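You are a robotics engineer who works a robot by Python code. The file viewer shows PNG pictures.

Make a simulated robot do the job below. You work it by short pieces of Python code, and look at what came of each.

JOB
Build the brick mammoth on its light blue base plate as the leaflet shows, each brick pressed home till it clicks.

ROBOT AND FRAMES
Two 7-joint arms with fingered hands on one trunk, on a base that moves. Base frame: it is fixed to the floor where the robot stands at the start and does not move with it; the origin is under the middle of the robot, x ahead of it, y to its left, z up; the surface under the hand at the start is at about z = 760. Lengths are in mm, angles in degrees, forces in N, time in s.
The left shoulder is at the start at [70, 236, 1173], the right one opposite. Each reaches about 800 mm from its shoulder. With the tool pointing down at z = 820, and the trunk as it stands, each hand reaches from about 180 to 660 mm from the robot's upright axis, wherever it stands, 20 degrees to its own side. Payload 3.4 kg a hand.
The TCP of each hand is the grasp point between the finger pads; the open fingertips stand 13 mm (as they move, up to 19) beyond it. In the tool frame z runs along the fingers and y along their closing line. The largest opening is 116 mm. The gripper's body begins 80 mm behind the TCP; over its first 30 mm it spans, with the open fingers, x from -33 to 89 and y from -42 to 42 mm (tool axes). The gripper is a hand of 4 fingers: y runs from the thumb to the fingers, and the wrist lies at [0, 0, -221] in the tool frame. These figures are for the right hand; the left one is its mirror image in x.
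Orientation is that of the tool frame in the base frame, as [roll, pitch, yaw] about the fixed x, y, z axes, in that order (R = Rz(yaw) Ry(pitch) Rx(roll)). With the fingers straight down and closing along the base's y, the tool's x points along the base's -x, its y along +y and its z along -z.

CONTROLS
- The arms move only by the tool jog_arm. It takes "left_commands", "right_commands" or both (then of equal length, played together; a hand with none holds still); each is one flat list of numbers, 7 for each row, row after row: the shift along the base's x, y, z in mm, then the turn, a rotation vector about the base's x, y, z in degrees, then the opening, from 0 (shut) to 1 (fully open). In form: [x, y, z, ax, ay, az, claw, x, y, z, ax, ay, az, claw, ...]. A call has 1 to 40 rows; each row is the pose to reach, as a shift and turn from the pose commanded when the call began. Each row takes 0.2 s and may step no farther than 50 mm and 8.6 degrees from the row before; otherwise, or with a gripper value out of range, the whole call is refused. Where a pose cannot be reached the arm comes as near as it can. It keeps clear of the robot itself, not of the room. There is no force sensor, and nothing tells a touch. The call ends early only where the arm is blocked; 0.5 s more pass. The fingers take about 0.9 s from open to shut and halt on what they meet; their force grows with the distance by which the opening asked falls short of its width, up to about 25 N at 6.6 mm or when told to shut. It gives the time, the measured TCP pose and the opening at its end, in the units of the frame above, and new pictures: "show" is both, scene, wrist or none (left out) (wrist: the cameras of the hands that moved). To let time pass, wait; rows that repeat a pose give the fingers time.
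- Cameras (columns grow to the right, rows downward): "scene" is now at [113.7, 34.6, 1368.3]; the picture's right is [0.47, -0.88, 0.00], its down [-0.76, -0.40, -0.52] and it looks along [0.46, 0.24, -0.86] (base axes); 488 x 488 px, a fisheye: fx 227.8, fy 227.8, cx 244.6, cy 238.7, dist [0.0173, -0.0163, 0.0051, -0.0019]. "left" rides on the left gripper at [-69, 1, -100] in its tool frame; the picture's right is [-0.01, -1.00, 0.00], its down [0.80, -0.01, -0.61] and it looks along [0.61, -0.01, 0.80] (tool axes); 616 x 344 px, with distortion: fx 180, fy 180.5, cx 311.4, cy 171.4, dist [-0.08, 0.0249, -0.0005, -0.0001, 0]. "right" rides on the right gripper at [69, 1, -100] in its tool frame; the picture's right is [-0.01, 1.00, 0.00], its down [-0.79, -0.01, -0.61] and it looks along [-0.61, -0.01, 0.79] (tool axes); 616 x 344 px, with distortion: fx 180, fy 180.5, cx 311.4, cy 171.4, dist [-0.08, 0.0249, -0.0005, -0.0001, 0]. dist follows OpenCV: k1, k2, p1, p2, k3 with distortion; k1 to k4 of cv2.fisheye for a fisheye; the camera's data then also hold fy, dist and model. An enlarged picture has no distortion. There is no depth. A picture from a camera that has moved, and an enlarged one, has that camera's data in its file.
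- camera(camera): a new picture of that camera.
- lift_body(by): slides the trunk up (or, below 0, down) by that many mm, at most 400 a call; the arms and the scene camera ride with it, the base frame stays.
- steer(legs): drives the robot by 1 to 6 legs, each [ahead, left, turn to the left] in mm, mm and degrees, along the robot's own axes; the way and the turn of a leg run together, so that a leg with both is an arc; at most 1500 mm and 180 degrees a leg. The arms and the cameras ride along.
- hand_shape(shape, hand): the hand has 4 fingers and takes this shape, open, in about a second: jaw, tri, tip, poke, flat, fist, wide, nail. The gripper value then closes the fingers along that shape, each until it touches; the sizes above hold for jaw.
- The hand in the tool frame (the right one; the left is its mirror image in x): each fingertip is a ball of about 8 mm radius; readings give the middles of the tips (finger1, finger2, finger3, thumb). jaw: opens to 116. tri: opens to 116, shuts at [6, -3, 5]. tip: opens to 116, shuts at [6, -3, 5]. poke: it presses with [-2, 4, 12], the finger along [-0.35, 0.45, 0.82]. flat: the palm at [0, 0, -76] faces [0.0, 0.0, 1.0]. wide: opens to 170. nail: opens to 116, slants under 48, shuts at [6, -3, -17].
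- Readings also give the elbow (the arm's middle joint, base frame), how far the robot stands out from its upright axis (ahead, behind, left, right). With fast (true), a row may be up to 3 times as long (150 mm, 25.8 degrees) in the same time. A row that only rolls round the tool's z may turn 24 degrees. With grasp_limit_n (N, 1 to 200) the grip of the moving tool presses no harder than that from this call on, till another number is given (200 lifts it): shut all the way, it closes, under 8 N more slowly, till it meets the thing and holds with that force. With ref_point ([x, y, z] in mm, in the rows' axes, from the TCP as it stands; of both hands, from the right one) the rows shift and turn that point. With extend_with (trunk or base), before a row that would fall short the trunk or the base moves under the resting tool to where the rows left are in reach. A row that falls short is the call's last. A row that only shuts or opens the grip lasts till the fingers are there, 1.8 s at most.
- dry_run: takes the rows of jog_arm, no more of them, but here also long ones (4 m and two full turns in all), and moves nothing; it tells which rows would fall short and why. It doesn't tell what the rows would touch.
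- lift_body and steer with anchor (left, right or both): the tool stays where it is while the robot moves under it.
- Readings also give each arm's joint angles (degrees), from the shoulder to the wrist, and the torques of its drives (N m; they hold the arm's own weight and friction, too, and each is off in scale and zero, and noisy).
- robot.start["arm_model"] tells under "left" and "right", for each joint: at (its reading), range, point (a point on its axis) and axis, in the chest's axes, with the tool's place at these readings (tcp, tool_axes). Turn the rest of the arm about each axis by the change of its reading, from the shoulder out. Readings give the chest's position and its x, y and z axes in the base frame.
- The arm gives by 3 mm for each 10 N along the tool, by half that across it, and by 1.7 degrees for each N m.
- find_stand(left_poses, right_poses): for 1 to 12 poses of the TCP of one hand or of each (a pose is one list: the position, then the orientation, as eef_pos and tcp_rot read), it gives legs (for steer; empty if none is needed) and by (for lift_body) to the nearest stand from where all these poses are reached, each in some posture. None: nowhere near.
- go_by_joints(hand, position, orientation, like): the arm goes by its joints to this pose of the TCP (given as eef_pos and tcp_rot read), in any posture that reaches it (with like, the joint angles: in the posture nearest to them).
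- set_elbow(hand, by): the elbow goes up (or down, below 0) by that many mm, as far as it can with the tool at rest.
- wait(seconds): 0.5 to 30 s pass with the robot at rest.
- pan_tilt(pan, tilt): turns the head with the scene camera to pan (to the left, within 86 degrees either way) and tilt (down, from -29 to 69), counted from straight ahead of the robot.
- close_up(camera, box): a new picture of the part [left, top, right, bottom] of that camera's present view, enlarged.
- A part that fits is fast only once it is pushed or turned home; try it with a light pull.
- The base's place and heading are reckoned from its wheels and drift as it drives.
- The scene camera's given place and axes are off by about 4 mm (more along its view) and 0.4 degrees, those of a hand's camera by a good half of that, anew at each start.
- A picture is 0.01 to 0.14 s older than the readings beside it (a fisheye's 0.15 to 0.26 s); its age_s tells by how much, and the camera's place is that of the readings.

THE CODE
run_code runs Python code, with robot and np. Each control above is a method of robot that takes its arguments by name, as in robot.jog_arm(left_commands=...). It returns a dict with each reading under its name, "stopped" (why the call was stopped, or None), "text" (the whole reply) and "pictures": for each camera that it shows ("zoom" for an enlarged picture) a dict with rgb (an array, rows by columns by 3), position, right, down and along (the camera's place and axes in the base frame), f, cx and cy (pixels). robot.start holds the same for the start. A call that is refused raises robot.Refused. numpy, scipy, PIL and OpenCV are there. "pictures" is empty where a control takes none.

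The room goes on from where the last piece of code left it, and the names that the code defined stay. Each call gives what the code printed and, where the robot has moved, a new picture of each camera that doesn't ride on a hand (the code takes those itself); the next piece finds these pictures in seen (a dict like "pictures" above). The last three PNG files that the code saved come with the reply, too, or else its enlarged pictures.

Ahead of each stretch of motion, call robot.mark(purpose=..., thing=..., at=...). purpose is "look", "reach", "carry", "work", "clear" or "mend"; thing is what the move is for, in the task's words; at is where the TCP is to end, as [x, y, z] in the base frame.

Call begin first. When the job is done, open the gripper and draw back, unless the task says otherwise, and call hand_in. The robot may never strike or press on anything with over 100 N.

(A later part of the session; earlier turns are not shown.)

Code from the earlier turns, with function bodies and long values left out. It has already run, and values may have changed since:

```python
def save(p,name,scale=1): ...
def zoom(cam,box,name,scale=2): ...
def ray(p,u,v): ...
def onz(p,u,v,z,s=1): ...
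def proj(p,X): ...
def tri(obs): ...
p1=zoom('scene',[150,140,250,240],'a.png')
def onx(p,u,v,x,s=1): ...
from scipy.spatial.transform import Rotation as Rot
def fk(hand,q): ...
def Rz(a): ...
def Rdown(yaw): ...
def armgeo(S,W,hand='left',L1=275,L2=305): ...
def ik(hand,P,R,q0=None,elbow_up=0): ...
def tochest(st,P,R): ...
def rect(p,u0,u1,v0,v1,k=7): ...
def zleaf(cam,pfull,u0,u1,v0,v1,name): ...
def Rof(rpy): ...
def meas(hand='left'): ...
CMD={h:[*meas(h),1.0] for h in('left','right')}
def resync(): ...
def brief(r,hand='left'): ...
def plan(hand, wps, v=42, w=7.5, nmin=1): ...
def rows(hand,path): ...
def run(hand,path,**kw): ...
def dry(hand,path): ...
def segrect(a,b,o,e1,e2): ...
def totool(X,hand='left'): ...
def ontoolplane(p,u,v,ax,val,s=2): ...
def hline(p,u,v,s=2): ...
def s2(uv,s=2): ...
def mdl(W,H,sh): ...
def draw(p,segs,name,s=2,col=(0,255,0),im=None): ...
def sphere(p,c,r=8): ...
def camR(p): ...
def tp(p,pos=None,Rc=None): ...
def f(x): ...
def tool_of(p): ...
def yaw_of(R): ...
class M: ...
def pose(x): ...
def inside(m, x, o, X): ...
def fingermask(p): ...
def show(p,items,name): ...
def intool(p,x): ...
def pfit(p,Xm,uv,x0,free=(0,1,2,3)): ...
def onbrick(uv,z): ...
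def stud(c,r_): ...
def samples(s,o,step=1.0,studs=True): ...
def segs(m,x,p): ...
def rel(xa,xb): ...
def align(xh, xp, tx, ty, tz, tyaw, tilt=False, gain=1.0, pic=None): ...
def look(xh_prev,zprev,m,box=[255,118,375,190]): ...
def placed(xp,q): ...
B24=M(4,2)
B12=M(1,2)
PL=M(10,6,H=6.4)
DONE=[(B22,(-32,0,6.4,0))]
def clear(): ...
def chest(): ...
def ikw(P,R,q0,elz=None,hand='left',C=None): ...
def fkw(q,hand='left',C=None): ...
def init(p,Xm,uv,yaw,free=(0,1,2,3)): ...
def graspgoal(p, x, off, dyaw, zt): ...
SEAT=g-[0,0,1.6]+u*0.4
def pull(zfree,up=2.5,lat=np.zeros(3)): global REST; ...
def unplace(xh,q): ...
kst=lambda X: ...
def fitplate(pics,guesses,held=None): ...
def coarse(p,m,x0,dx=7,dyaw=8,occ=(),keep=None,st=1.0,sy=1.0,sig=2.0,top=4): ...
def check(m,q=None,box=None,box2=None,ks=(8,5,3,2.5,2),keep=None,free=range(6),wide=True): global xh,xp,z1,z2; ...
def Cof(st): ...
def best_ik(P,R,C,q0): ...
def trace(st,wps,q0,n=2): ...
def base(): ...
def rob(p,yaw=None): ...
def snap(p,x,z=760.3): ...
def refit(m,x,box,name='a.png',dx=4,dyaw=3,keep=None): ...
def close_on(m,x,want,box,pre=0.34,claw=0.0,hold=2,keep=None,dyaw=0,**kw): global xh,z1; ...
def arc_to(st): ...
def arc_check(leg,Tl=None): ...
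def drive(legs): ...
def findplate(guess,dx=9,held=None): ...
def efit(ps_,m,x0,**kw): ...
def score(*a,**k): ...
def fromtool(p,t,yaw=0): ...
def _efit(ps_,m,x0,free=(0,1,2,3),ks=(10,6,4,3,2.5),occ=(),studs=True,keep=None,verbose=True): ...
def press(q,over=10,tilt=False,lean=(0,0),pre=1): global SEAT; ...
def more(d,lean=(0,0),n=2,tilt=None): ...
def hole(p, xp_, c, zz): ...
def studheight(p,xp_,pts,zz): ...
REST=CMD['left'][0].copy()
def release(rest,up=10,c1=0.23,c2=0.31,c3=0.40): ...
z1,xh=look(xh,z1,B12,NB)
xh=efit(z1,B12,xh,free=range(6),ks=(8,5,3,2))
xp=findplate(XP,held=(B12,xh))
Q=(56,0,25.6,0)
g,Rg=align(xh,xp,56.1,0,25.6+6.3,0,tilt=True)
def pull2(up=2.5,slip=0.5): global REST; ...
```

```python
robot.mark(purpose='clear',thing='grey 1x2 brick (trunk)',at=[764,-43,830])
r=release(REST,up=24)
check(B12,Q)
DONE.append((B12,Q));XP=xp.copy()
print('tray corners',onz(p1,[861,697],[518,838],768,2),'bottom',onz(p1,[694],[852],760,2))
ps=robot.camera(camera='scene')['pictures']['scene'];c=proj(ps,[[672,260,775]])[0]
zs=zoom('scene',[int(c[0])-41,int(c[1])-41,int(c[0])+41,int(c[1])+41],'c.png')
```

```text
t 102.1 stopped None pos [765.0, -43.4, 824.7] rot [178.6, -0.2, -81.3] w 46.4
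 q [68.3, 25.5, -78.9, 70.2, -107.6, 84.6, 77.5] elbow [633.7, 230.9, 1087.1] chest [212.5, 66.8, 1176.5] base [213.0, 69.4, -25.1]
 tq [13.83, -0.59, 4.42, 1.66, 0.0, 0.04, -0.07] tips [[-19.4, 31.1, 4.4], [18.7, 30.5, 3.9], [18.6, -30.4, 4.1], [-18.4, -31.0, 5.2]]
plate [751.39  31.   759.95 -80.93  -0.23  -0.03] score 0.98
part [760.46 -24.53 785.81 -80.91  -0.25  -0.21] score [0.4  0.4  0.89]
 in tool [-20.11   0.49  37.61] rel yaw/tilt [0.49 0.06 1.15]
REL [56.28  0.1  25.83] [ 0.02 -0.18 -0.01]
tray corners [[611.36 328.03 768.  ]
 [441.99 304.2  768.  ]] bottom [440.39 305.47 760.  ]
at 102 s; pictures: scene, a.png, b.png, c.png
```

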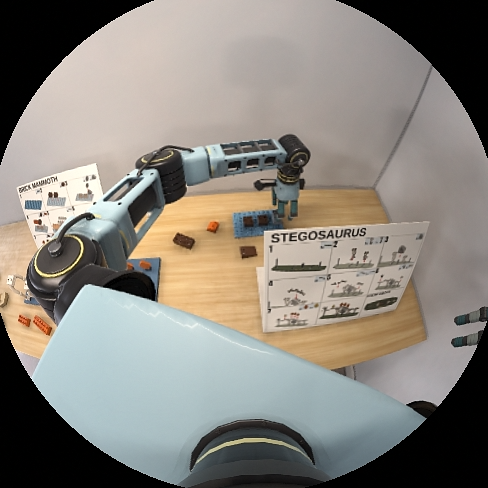

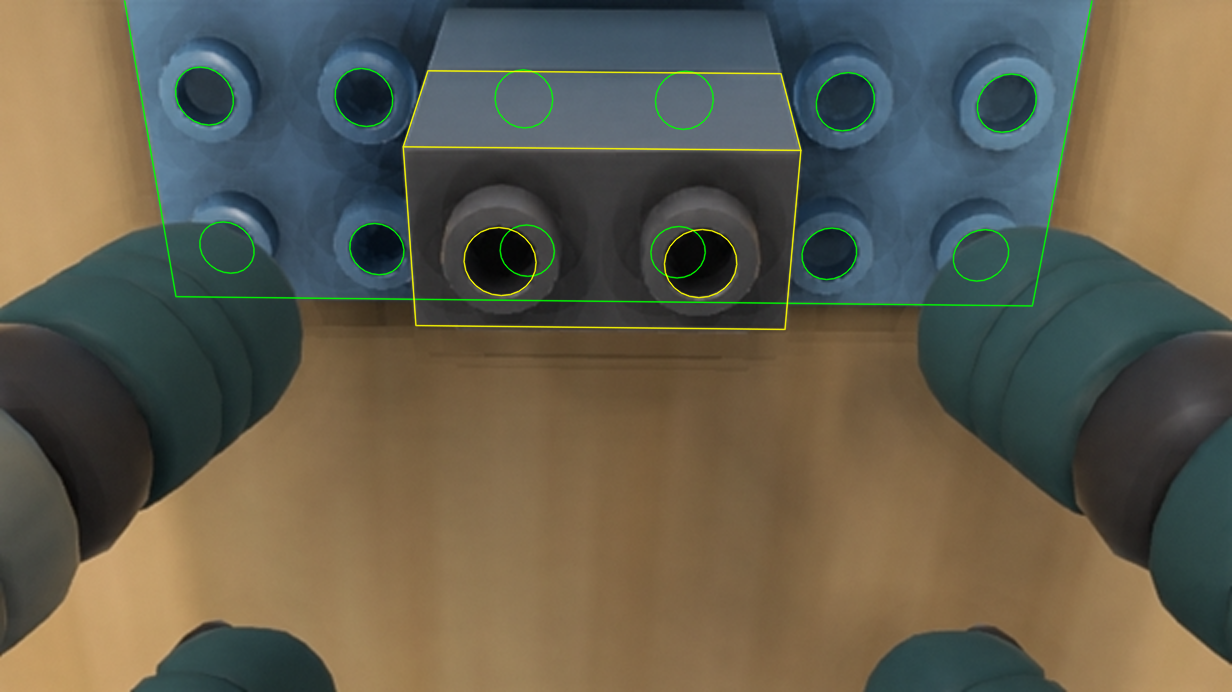

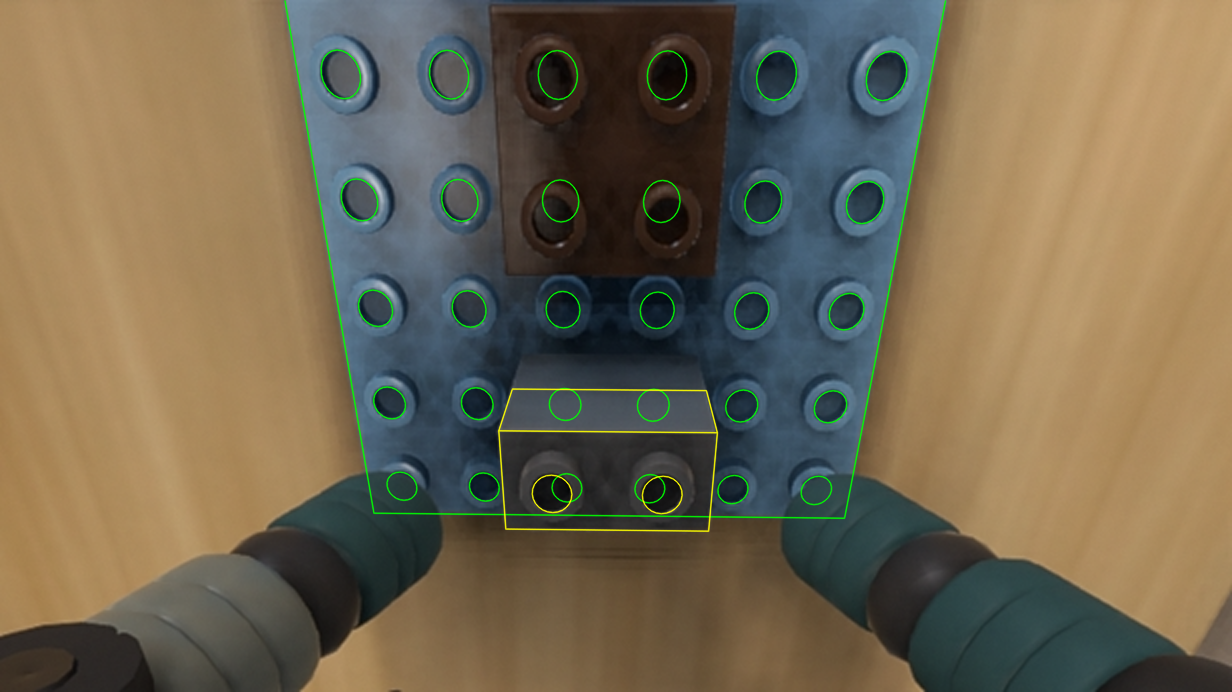

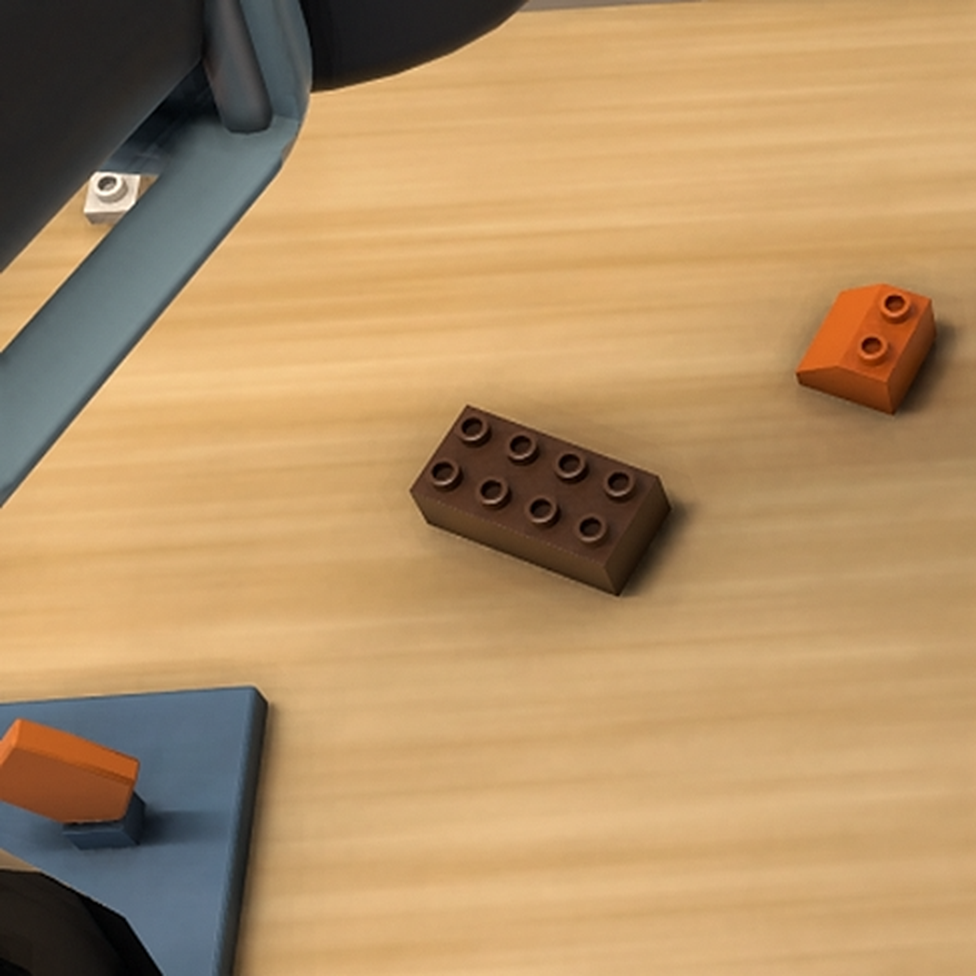

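```python
a=31.7
xs=init(zs,[(-24,-8,23.5),(24,-8,23.5),(24,8,23.5),(-24,8,23.5)],[(444,473),(591,528),(619,483),(473,429)],-110)
xs=efit(zs,B24,snap(zs,xs),free=(0,1,3),ks=(4,3,2));show(zs,[(B24,xs)],'c.png')
c=proj(ps,[XP[:3]])[0];zp=zoom('scene',[int(c[0])-41,int(c[1])-41,int(c[0])+41,int(c[1])+41],'b.png')
g=XP.copy();g[2]=760.3;g[4:]=0
oc=[(mm,placed(g,q)) for mm,q in DONE]
xps=efit(zp,PL,coarse(zp,PL,g,dx=8,dyaw=2,occ=oc,sig=1.2)[0],free=(0,1,3),ks=(3,2,2),occ=oc,keep=kst)
show(zp,[(PL,xps)]+[(mm,placed(xps,q)) for mm,q in DONE],'b.png')
SOFF=XP[:3]-xps[:3];SOFF[2]=0;print('scene offset',SOFF,XP[3]-xps[3])
```

```text
pfit [ 678.17  259.37  748.4  -109.58    0.      0.  ] max 0.1
fit [ 672.17  255.72  760.3  -110.19    0.      0.  ] n 456 mad 0.45
fit [754.63  25.8  760.3  -80.77   0.     0.  ] n 595 mad 0.26
scene offset [-3.24  5.2   0.  ] -0.1600808987908664
at 102 s; pictures: c.png, b.png
```

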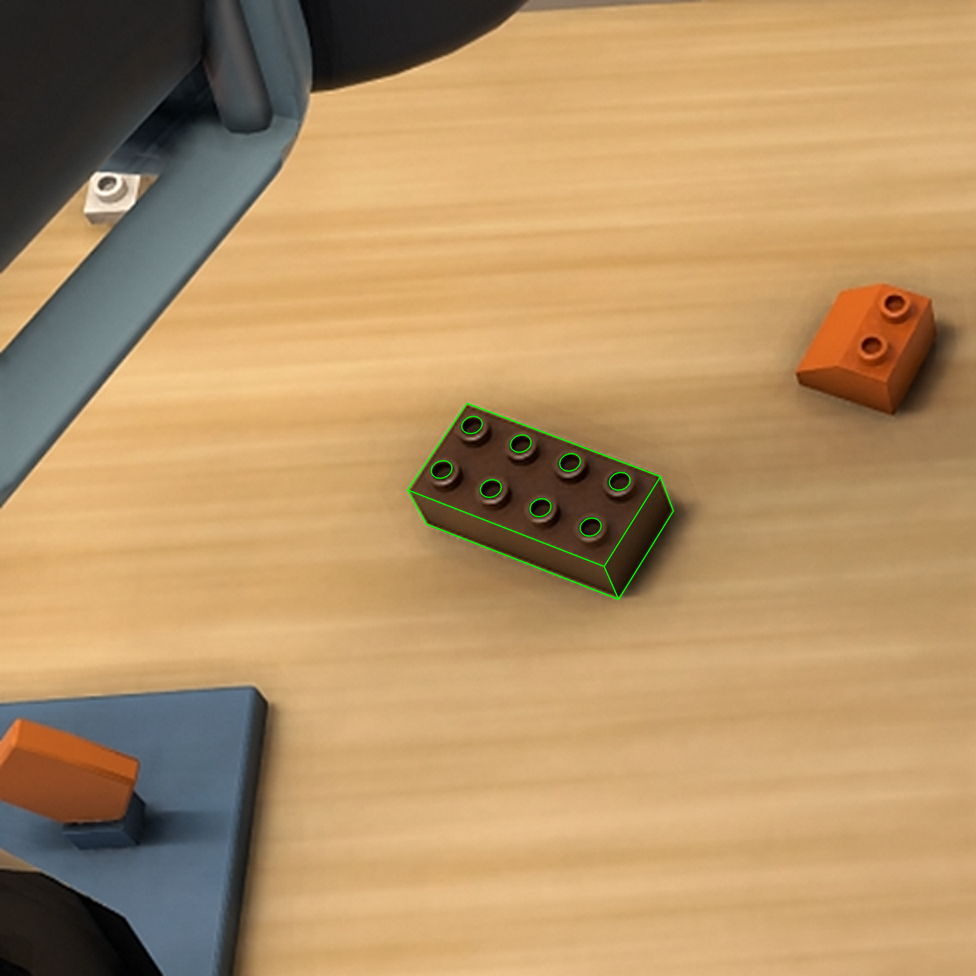

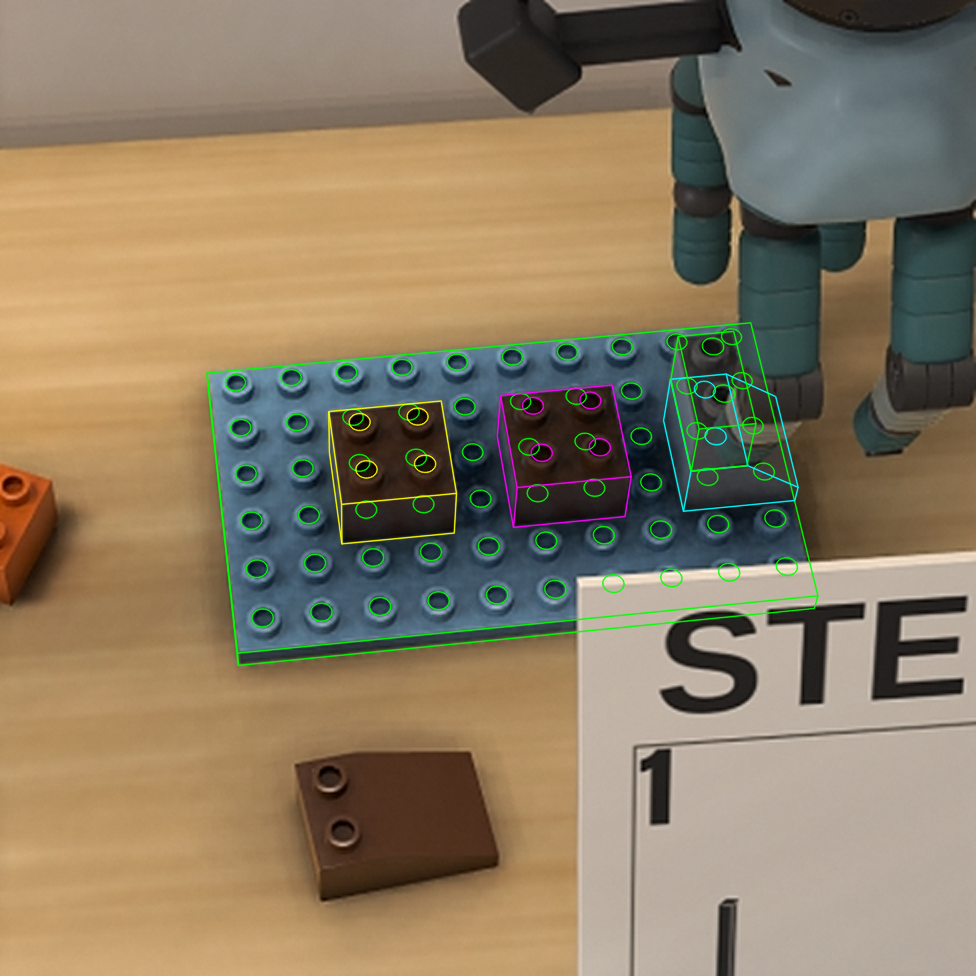

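```python
B42=M(2,4)
def Ry(a): return Rot.from_euler('y',a,degrees=True).as_matrix()
def goal_for(p,x,Rg,pinch,hgt,off=(0,0)):
    # commanded TCP so that tool point 'pinch' is at height hgt over the part's foot, above its point off
    Pt,Rt=tool_of(p);w=x[:3]+Rz(x[3])@np.array([off[0],off[1],hgt])
    return CMD['left'][0]+(w-Rg@np.array(pinch,float))-Pt
x=np.array([*(xs[:3]+SOFF),xs[3]+90,0,0])
Rg=Rdown(x[3])@Ry(-5)
g=goal_for(z1,x,Rg,(19,0.3,4.6),15.5);print(g,Rg[:,0])
robot.mark(purpose='reach',thing='brown 2x4 brick',at=[float(v) for v in g])
g0=CMD['left'][0]
path=plan('left',[(g0+[-12,40,22],Rdown(-74),0.55),([685,190,852],Rdown(-35)@Ry(-4),0.74),(g+[2,-4,38],Rg,None),(g,None,None)],v=42,w=8)
dry('left',path)
r=run('left',path);clear()
WB=[225,125,405,226]
z1,x=refit(B42,x,WB,dx=5,dyaw=3)
```

```text
[651.9  270.65 785.08] [ 0.93 -0.34 -0.09]
10 rows: every row is in reach
left fingertips at the last pose, as now bent (base frame): [[623.0, 247.0, 782.0], [658.0, 234.0, 779.0], [680.0, 293.0, 779.0], [644.0, 306.0, 781.0]]
t 104.7 stopped None pos [652.9, 270.4, 783.7] rot [-179.9, 5.0, -20.1] w 85.4
 q [45.7, 87.4, -78.8, 119.6, -106.0, 66.7, 130.4] elbow [521.2, 481.6, 1150.2] chest [213.0, 67.3, 1175.8] base [213.0, 69.4, -25.1]
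 tq [4.85, 5.26, 3.5, 1.47, -0.09, -0.07, 0.05] tips [[-18.8, 50.1, 4.3], [18.9, 49.9, 4.2], [19.1, -51.3, 5.0], [-18.7, -50.7, 5.3]]
 clearance (axis) steg fore 268 upper 324 hand 268 | mam fore 201 upper 252 hand 218
part [669.05 265.02 760.66 -19.84   0.     0.  ] [0.92 0.92 0.92]
 in tool [19.37  0.44 20.43] rel yaw/tilt [ 0.34 -5.03 -0.19]
at 105 s; pictures: scene, a.png
```

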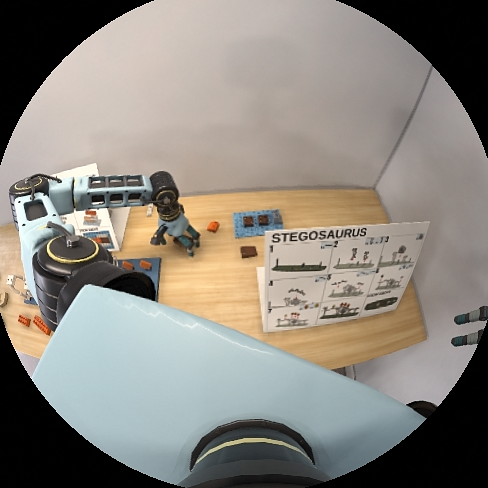

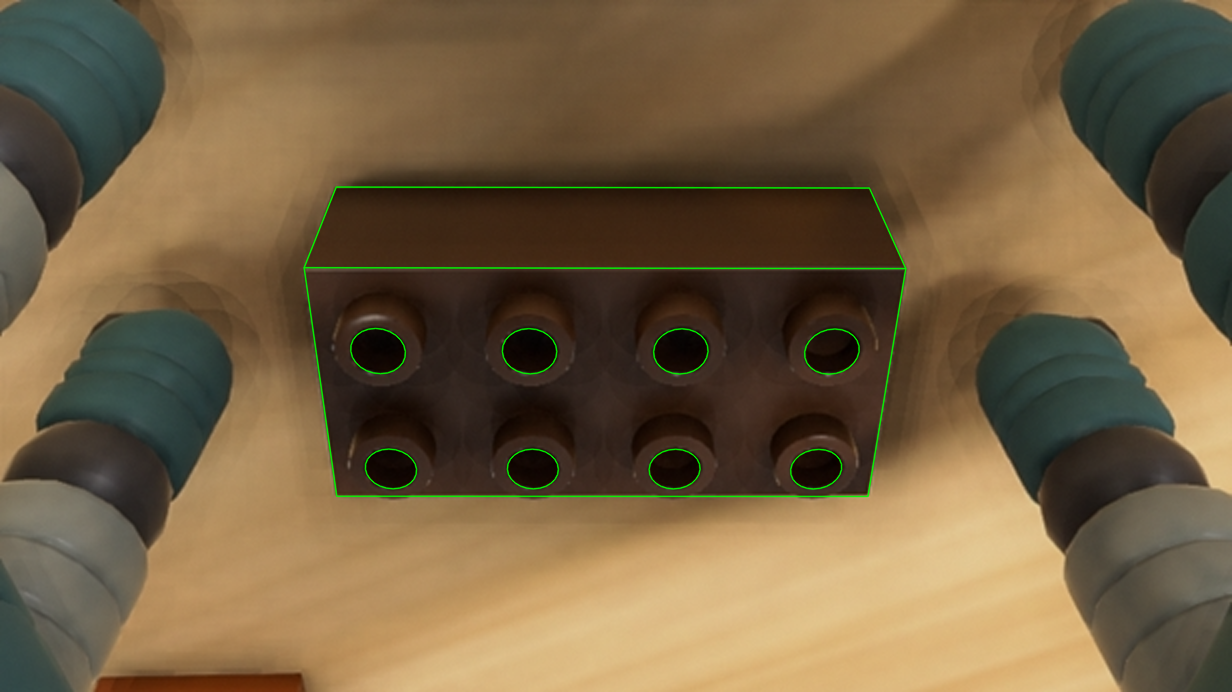

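```python
close_on(B42,x,(20.2,0.2,18.4),WB,pre=0.64,hold=4)
```

```text
centre by [-1.03  0.13 -1.95]
t 110.8 stopped None pos [651.4, 270.4, 783.1] rot [-179.8, 5.1, -19.8] w 15.9
 q [45.5, 87.4, -78.9, 119.6, -106.2, 66.4, 130.9] elbow [521.7, 483.6, 1150.0] chest [213.0, 67.2, 1175.8] base [213.0, 69.4, -25.1]
 tq [5.06, 5.51, 3.71, 1.71, -0.02, -0.01, 0.07] tips [[-18.6, 5.6, 4.5], [19.2, 36.1, 5.6], [19.0, -37.2, 5.5], [-19.1, -2.9, 4.2]]
part [670.51 265.89 761.09 -19.85  -0.09   0.36] [0.82 0.82 0.82 0.82 0.82 0.82]
 in tool [19.88 -0.32 18.54] rel yaw/tilt [-0.19 -4.77 -0.35]
at 111 s; pictures: scene, a.png
```

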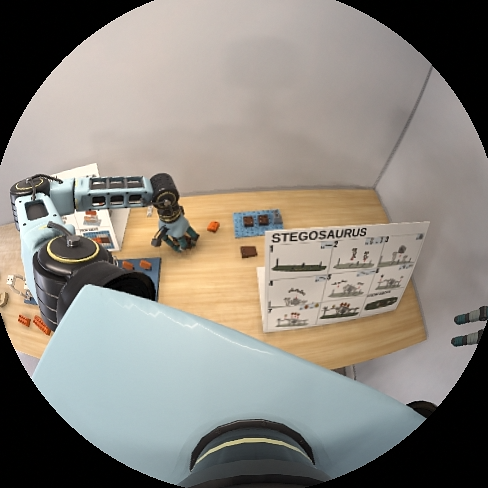

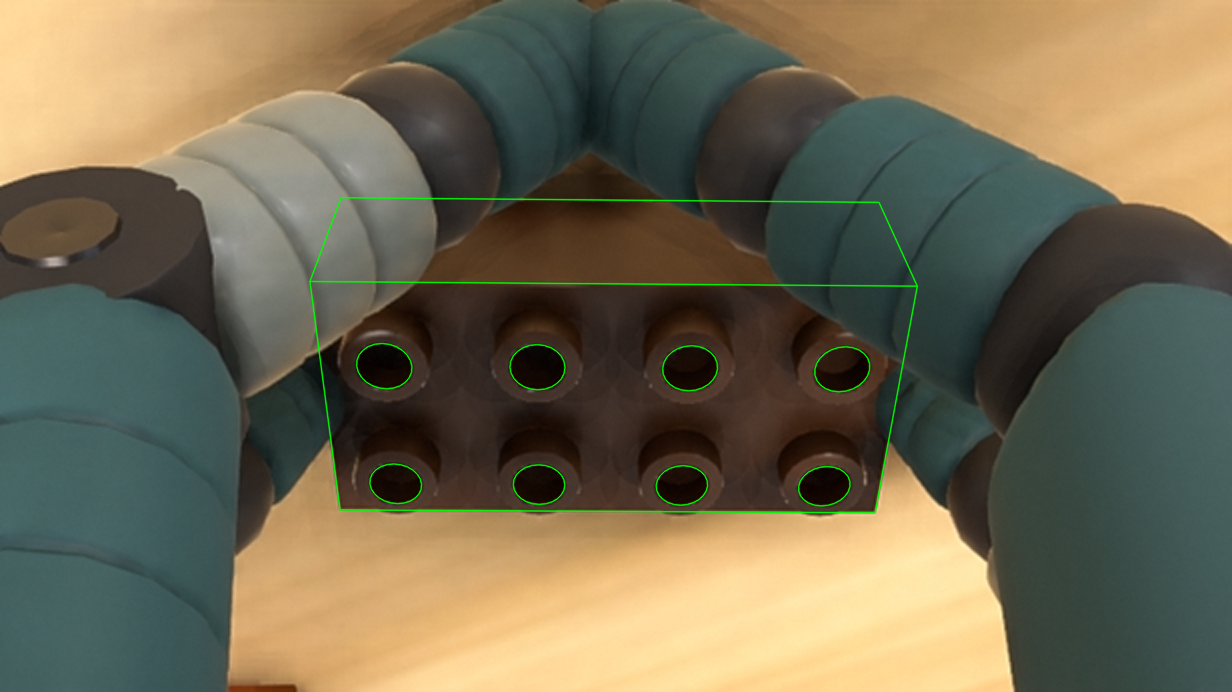

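```python
Q=(16,0,25.6,0)
robot.mark(purpose='carry',thing='brown 2x4 brick (shoulders)',at=[751,34,805])
xp=XP.copy()
g,Rg=align(xh,xp,16,0,25.6+9,0,tilt=False)
g0=CMD['left'][0].copy()
path=plan('left',[(g0+[2,-3,30],None,None),([700,160,850],Rdown(-52)@Ry(-5),None),(g+[-1,5,20],Rg,None),(g,None,None)],v=40,w=8)
dry('left',path)
r=run('left',path)
WB2=[170,30,460,190]
kvis=lambda X:(np.abs(X[:,1])<17)|(X[:,0]>0)|(X[:,2]>20)
check(B42,Q,box=WB,box2=WB2,keep=kvis)
```

```text
shift [  97.44 -238.53   33.46] turn [  0.     0.   -61.08]
10 rows: every row is in reach
left fingertips at the last pose, as now bent (base frame): [[739.0, 50.0, 813.0], [716.0, 8.0, 809.0], [788.0, 19.0, 810.0], [748.0, 51.0, 814.0]]
t 113.9 stopped None pos [748.8, 29.4, 815.3] rot [-179.8, 5.2, -80.9] w 15.8
 q [65.0, 37.1, -79.2, 84.8, -110.3, 88.6, 81.2] elbow [630.3, 292.4, 1078.9] chest [211.6, 66.5, 1175.2] base [213.0, 69.4, -25.1]
 tq [11.86, 0.74, 4.26, 2.02, -0.14, -0.01, 0.03] tips [[-18.6, 5.6, 4.5], [19.2, 36.1, 5.6], [19.0, -37.2, 5.5], [-19.1, -2.9, 4.2]]
plate [752.98  32.41 761.3  -80.89  -0.18   0.1 ] score 0.88
part [752.97  12.32 795.17 -81.    -0.16   0.27] score [0.95 0.95 0.  ]
 in tool [19.92 -0.41 18.6 ] rel yaw/tilt [-0.11 -4.74 -0.32]
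REL [19.78 -3.3  33.9 ] [-0.11  0.17  0.02]
at 115 s; pictures: scene, a.png, b.png
```

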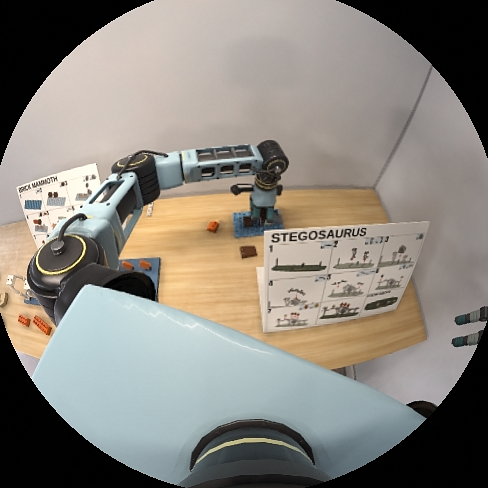

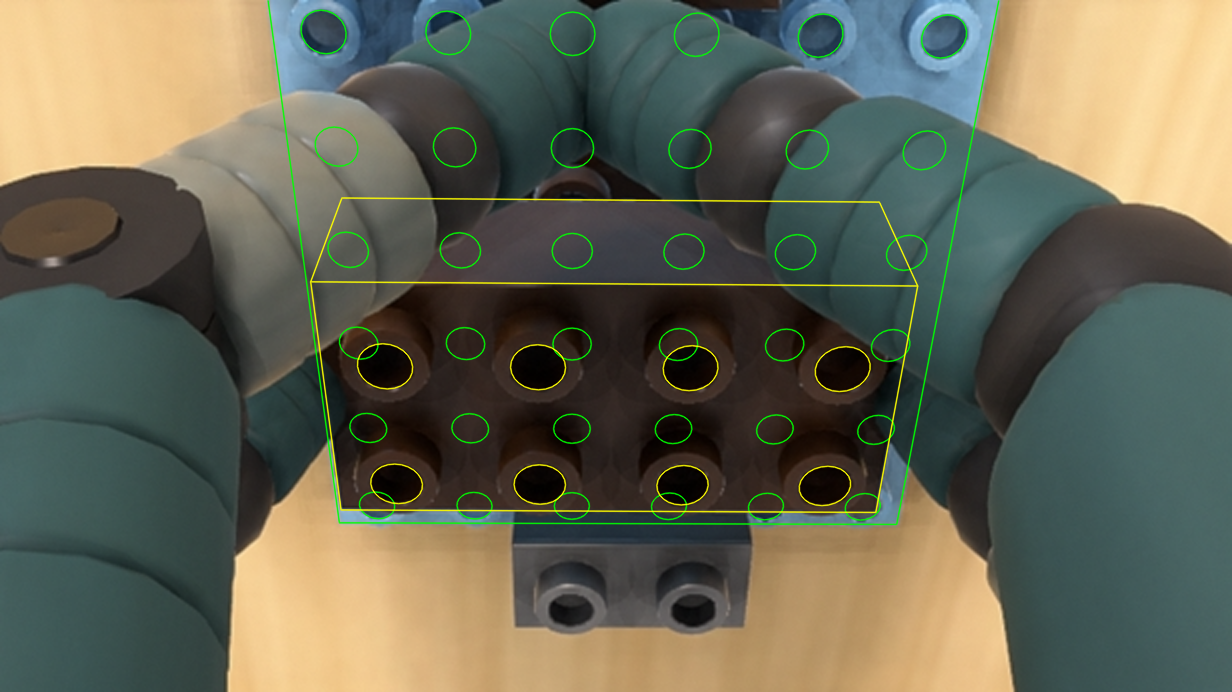

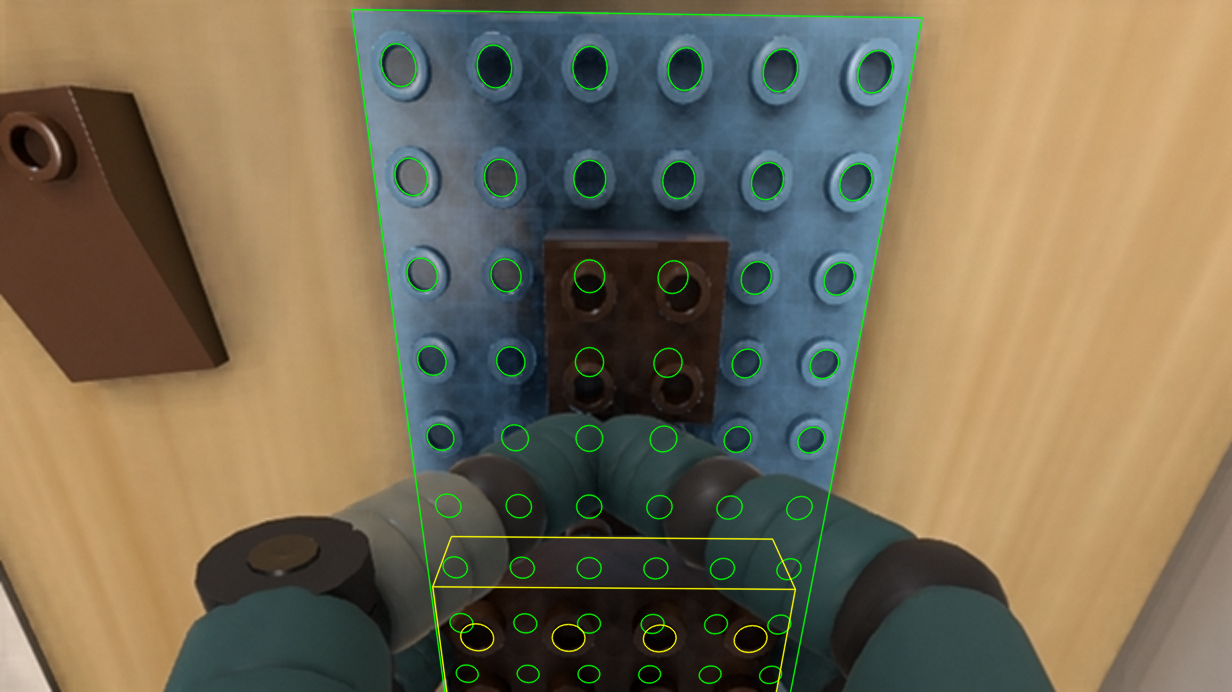

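```python
g,Rg=align(xh,xp,16.1,0,25.6+6.5,0,tilt=False)
r=run('left',plan('left',[(g,Rg,None)],nmin=2))
check(B42,Q,box=WB,box2=WB2,keep=kvis)
studheight(z1,xp,[(56,-8),(56,8)],25.6+23.5)
t_=rel(xh,xp)[0]
studheight(z1,xp,[(t_[0]+a_,t_[1]+b_) for a_,b_ in((8,-24),(8,24),(-8,-8),(-8,8),(8,8),(8,-8))],t_[2]+23.5)
```

```text
shift [ 2.63  4.15 -1.8 ] turn [0.   0.   0.11]
t 117.6 stopped None pos [750.8, 35.5, 814.2] rot [-179.8, 5.0, -81.0] w 15.8
 q [64.8, 38.0, -79.2, 85.0, -110.3, 88.2, 80.6] elbow [633.7, 295.9, 1082.6] chest [211.6, 66.6, 1175.2] base [213.0, 69.4, -25.1]
 tq [12.45, 1.02, 4.6, 1.52, -0.05, -0.03, -0.06] tips [[-18.6, 5.6, 4.5], [19.2, 36.1, 5.6], [19.0, -37.2, 5.5], [-19.1, -2.9, 4.2]]
plate [753.67  30.83 760.61 -80.94  -0.01   0.08] score 0.84
part [756.41  16.21 793.11 -81.06  -0.06   0.45] score [0.95 0.95 0.53]
 in tool [19.9  -0.4  18.62] rel yaw/tilt [-0.12 -4.68 -0.34]
REL [14.82  0.39 32.51] [-0.13  0.37 -0.05]
holes [56.22 -7.92 56.16  8.1 ] -> stud top z 49.28 (nominal 49.10) centre off [-0.    0.09]
holes [ 22.83 -23.61  22.95  24.4    6.98  -7.59   7.02   8.47  22.92   8.4   22.85  -7.62] -> stud top z 55.92 (nominal 56.01) centre off [0.17 0.02]
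at 118 s; pictures: scene, a.png, b.png
```

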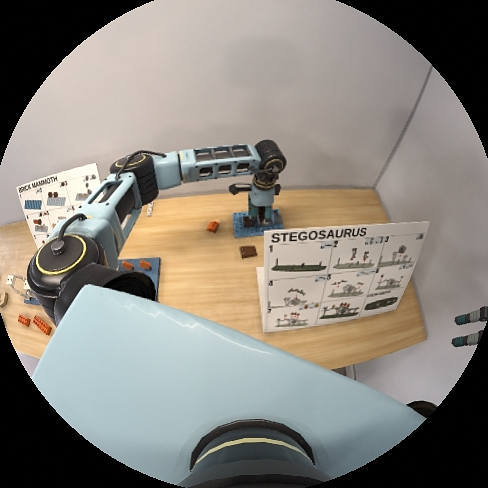

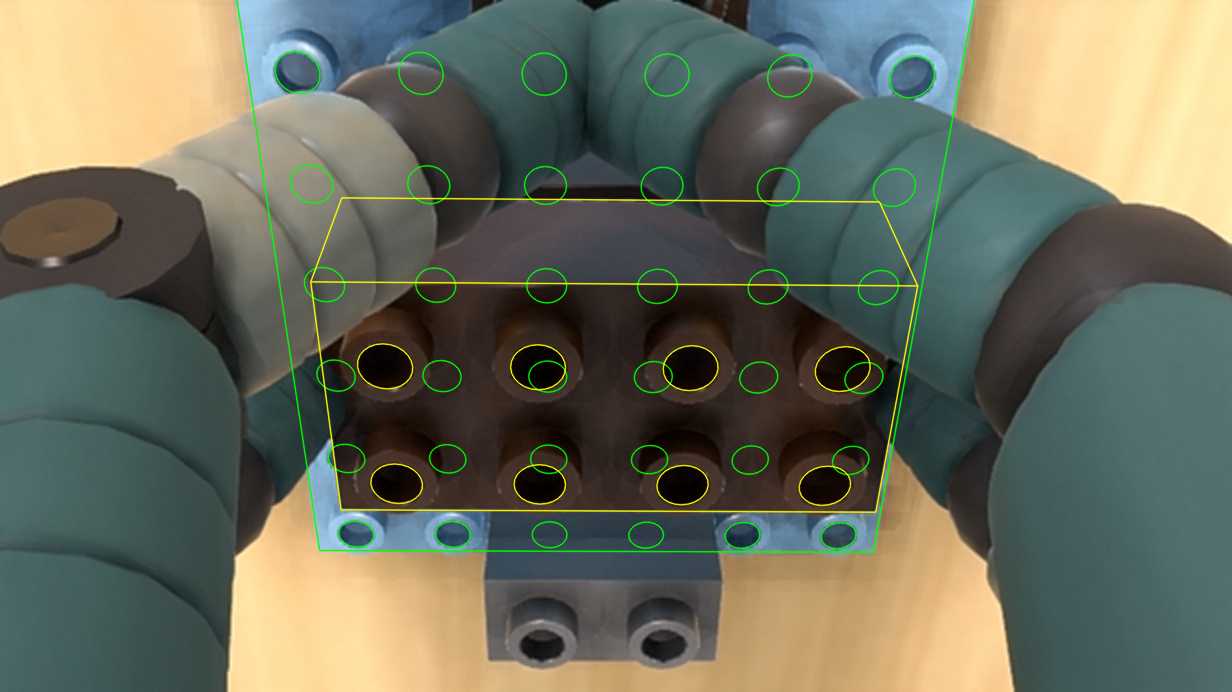

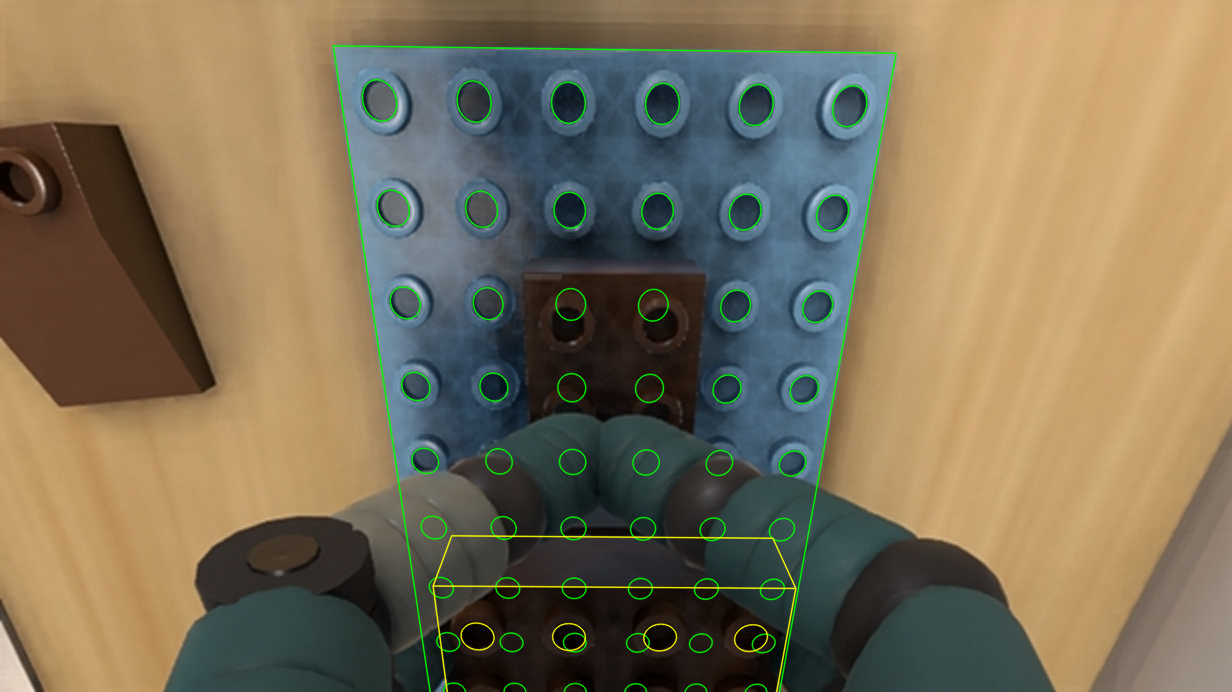

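```python
g,Rg=align(xh,xp,16.0,0.1,25.6+5.6,0,tilt=False)
r=run('left',[(g,Rg,0.)])
check(B42,Q,box=WB,box2=WB2,keep=kvis)
```

```text
shift [-0.14 -1.22 -1.31] turn [0.   0.   0.13]
t 121.0 stopped None pos [750.7, 33.7, 813.2] rot [-179.8, 5.0, -81.0] w 15.8
 q [64.7, 37.8, -79.3, 84.7, -110.5, 88.0, 80.7] elbow [627.9, 291.3, 1079.8] chest [211.6, 66.5, 1175.2] base [213.0, 69.4, -25.1]
 tq [11.78, 0.36, 4.54, 1.74, -0.13, -0.06, 0.0] tips [[-18.6, 5.6, 4.5], [19.2, 36.1, 5.6], [19.0, -37.2, 5.5], [-19.1, -2.9, 4.2]]
plate [753.04  30.64 759.92 -80.91   0.04   0.16] score 0.85
part [755.37  15.07 790.84 -81.04  -0.06   0.54] score [0.95 0.95 0.95]
 in tool [19.88 -0.41 18.62] rel yaw/tilt [-0.13 -4.63 -0.36]
REL [15.66 -0.14 30.97] [-0.13  0.39 -0.1 ]
at 122 s; pictures: scene, a.png, b.png
```

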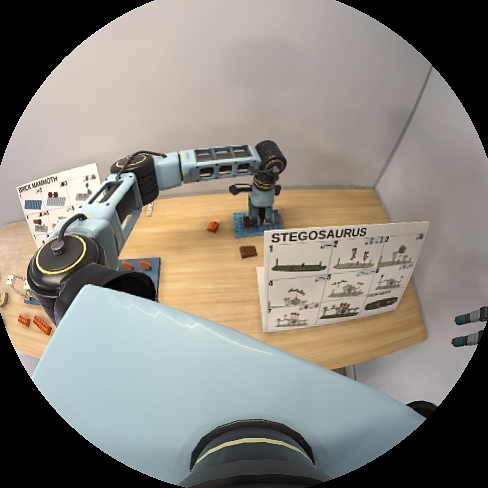

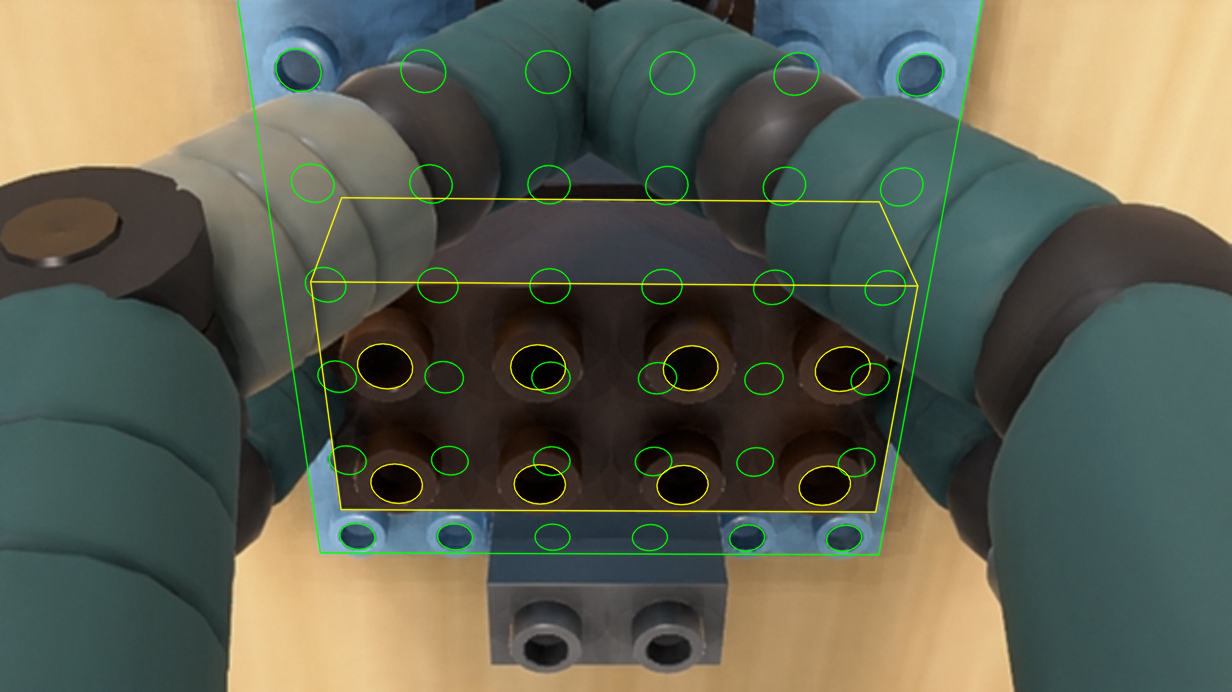

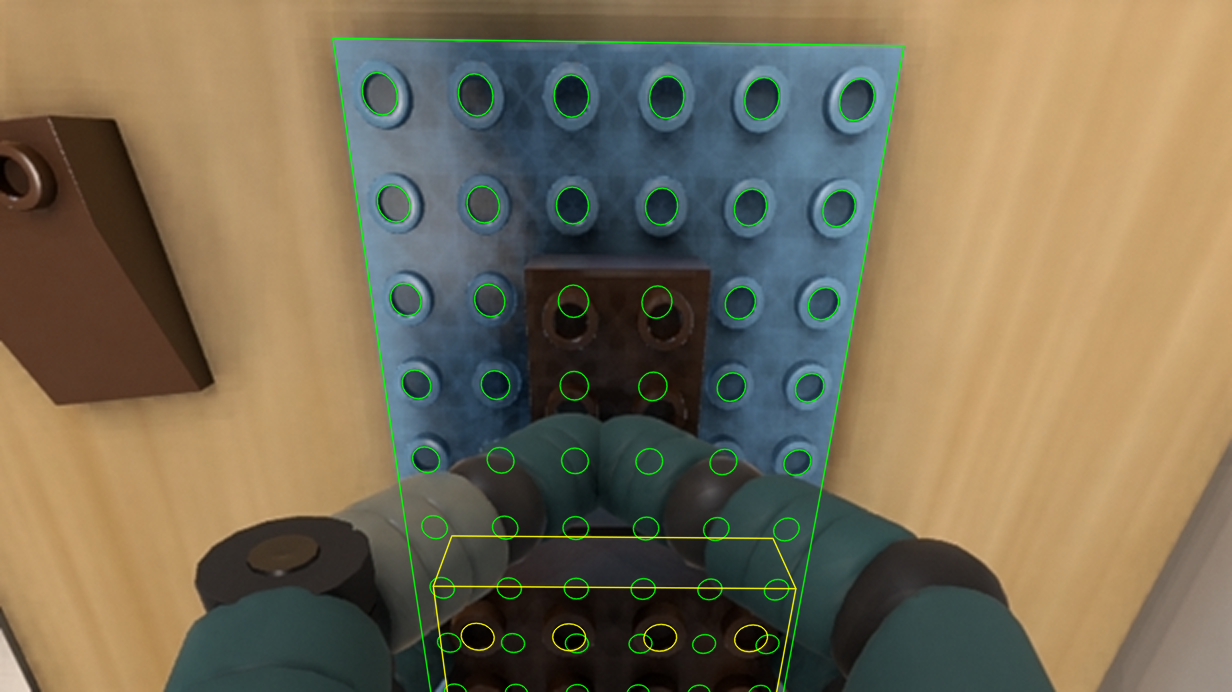

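```python
robot.mark(purpose='work',thing='brown 2x4 brick (shoulders)',at=[751,34,807])
press((16.05,0.05,25.6,0),over=12,lean=(0.2,0.3))
check(B42,Q,box=WB,box2=WB2,keep=kvis)
studheight(z1,xp,[(16+a_,b_) for a_,b_ in((8,-24),(8,24),(-8,-8),(-8,8),(8,8),(8,-8))],25.6+23.5)
```

```text
shift [ 0.21 -0.35 -5.37] turn [0.   0.   0.13]
t 123.7 stopped None pos [751.0, 33.4, 806.1] rot [-179.6, 4.5, -80.4] w 15.8
 q [63.9, 37.0, -79.4, 83.0, -111.0, 86.4, 80.3] elbow [625.7, 291.5, 1072.4] chest [209.6, 68.6, 1175.3] base [213.0, 69.5, -25.1]
 tq [3.43, -0.35, -0.77, 0.6, -0.09, -1.07, 0.01] tips [[-18.6, 5.6, 4.5], [18.5, 36.0, 4.2], [18.7, -36.5, 4.0], [-19.1, -2.9, 4.2]]
cmd [751.34  34.68 796.11] seat [751.01  34.83 808.11]
plate [752.64  30.53 759.58 -80.9   -0.02   0.04] score 0.83
part [755.35  14.44 784.99 -80.67  -0.08   0.26] score [0.94 0.94 0.94]
 in tool [19.27 -0.28 16.81] rel yaw/tilt [-0.16 -4.06 -0.58]
REL [16.3   0.12 25.42] [ 0.24  0.23 -0.06]
holes [ 24.26 -23.82  24.1   24.13   8.28  -7.86   8.24   8.12  24.18   8.17  24.24  -7.82] -> stud top z 48.94 (nominal 49.10) centre off [0.35 0.16]
at 125 s; pictures: scene, a.png, b.png
```

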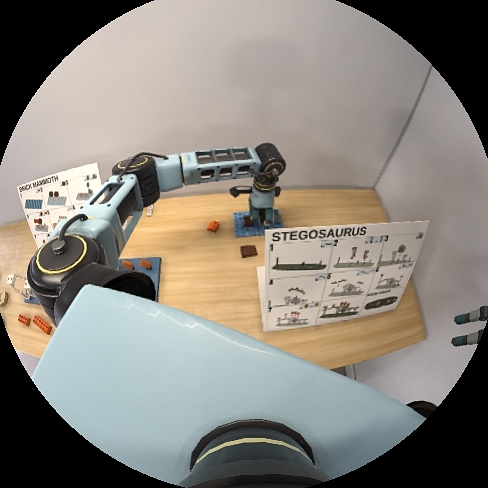

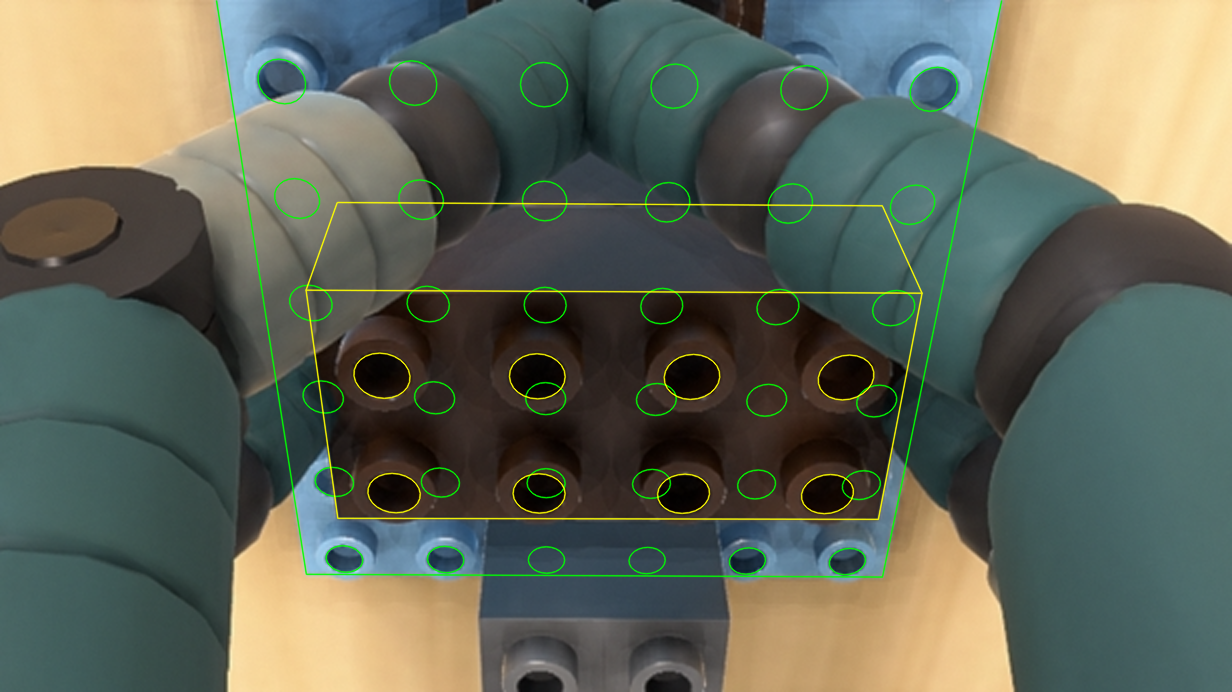

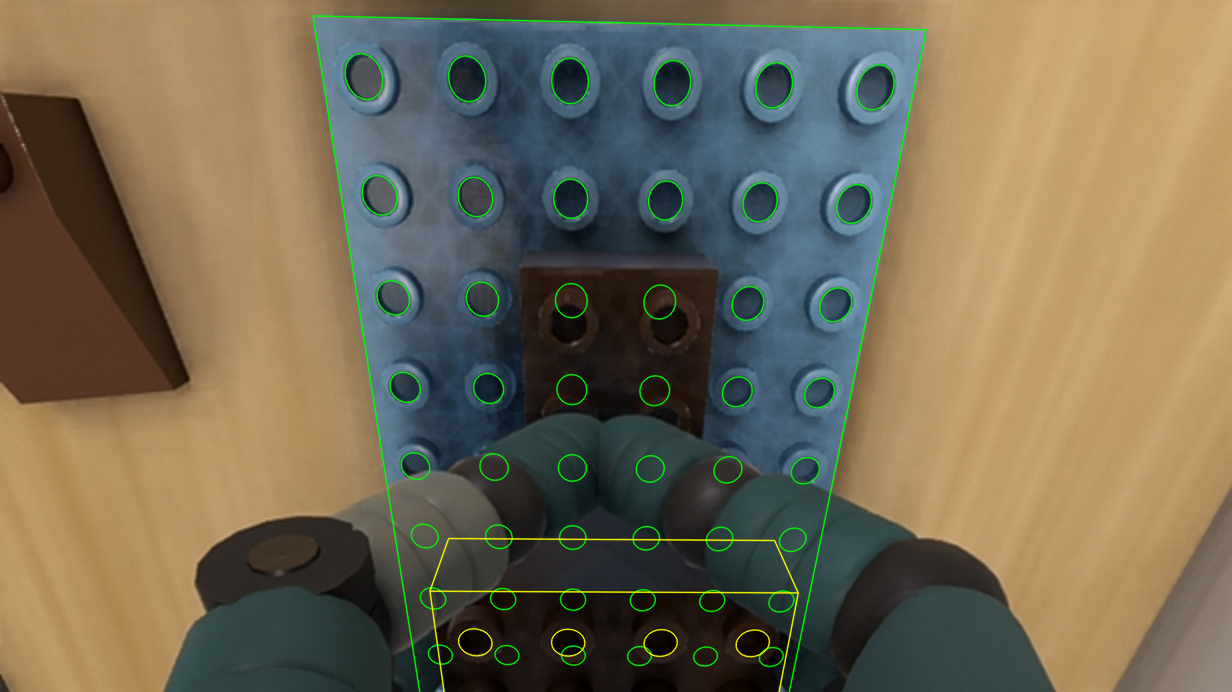

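```python
r=pull2(up=3.2)
check(B42,Q,box=WB,box2=WB2,keep=kvis)
```

```text
t 127.6 stopped None pos [751.0, 33.3, 809.8] rot [-179.8, 5.0, -80.4] w 15.8
 q [64.4, 37.4, -79.3, 84.2, -110.6, 87.8, 81.0] elbow [628.7, 291.1, 1076.4] chest [212.0, 67.1, 1176.2] base [213.0, 69.4, -25.1]
 tq [13.04, 0.24, 4.7, 1.57, -0.05, 0.1, -0.04] tips [[-18.6, 5.6, 4.5], [18.5, 36.0, 4.2], [18.7, -36.5, 4.0], [-19.1, -2.9, 4.2]]
plate [753.09  32.39 763.02 -80.82  -0.24  -0.19] score 0.82
part [755.84  16.17 788.54 -80.64  -0.39  -0.03] score [0.94 0.94 0.94]
 in tool [20.05 -0.25 18.2 ] rel yaw/tilt [-0.16 -5.27 -0.58]
REL [16.54  0.02 25.46] [ 0.17  0.16 -0.15]
at 129 s; pictures: scene, a.png, b.png
```

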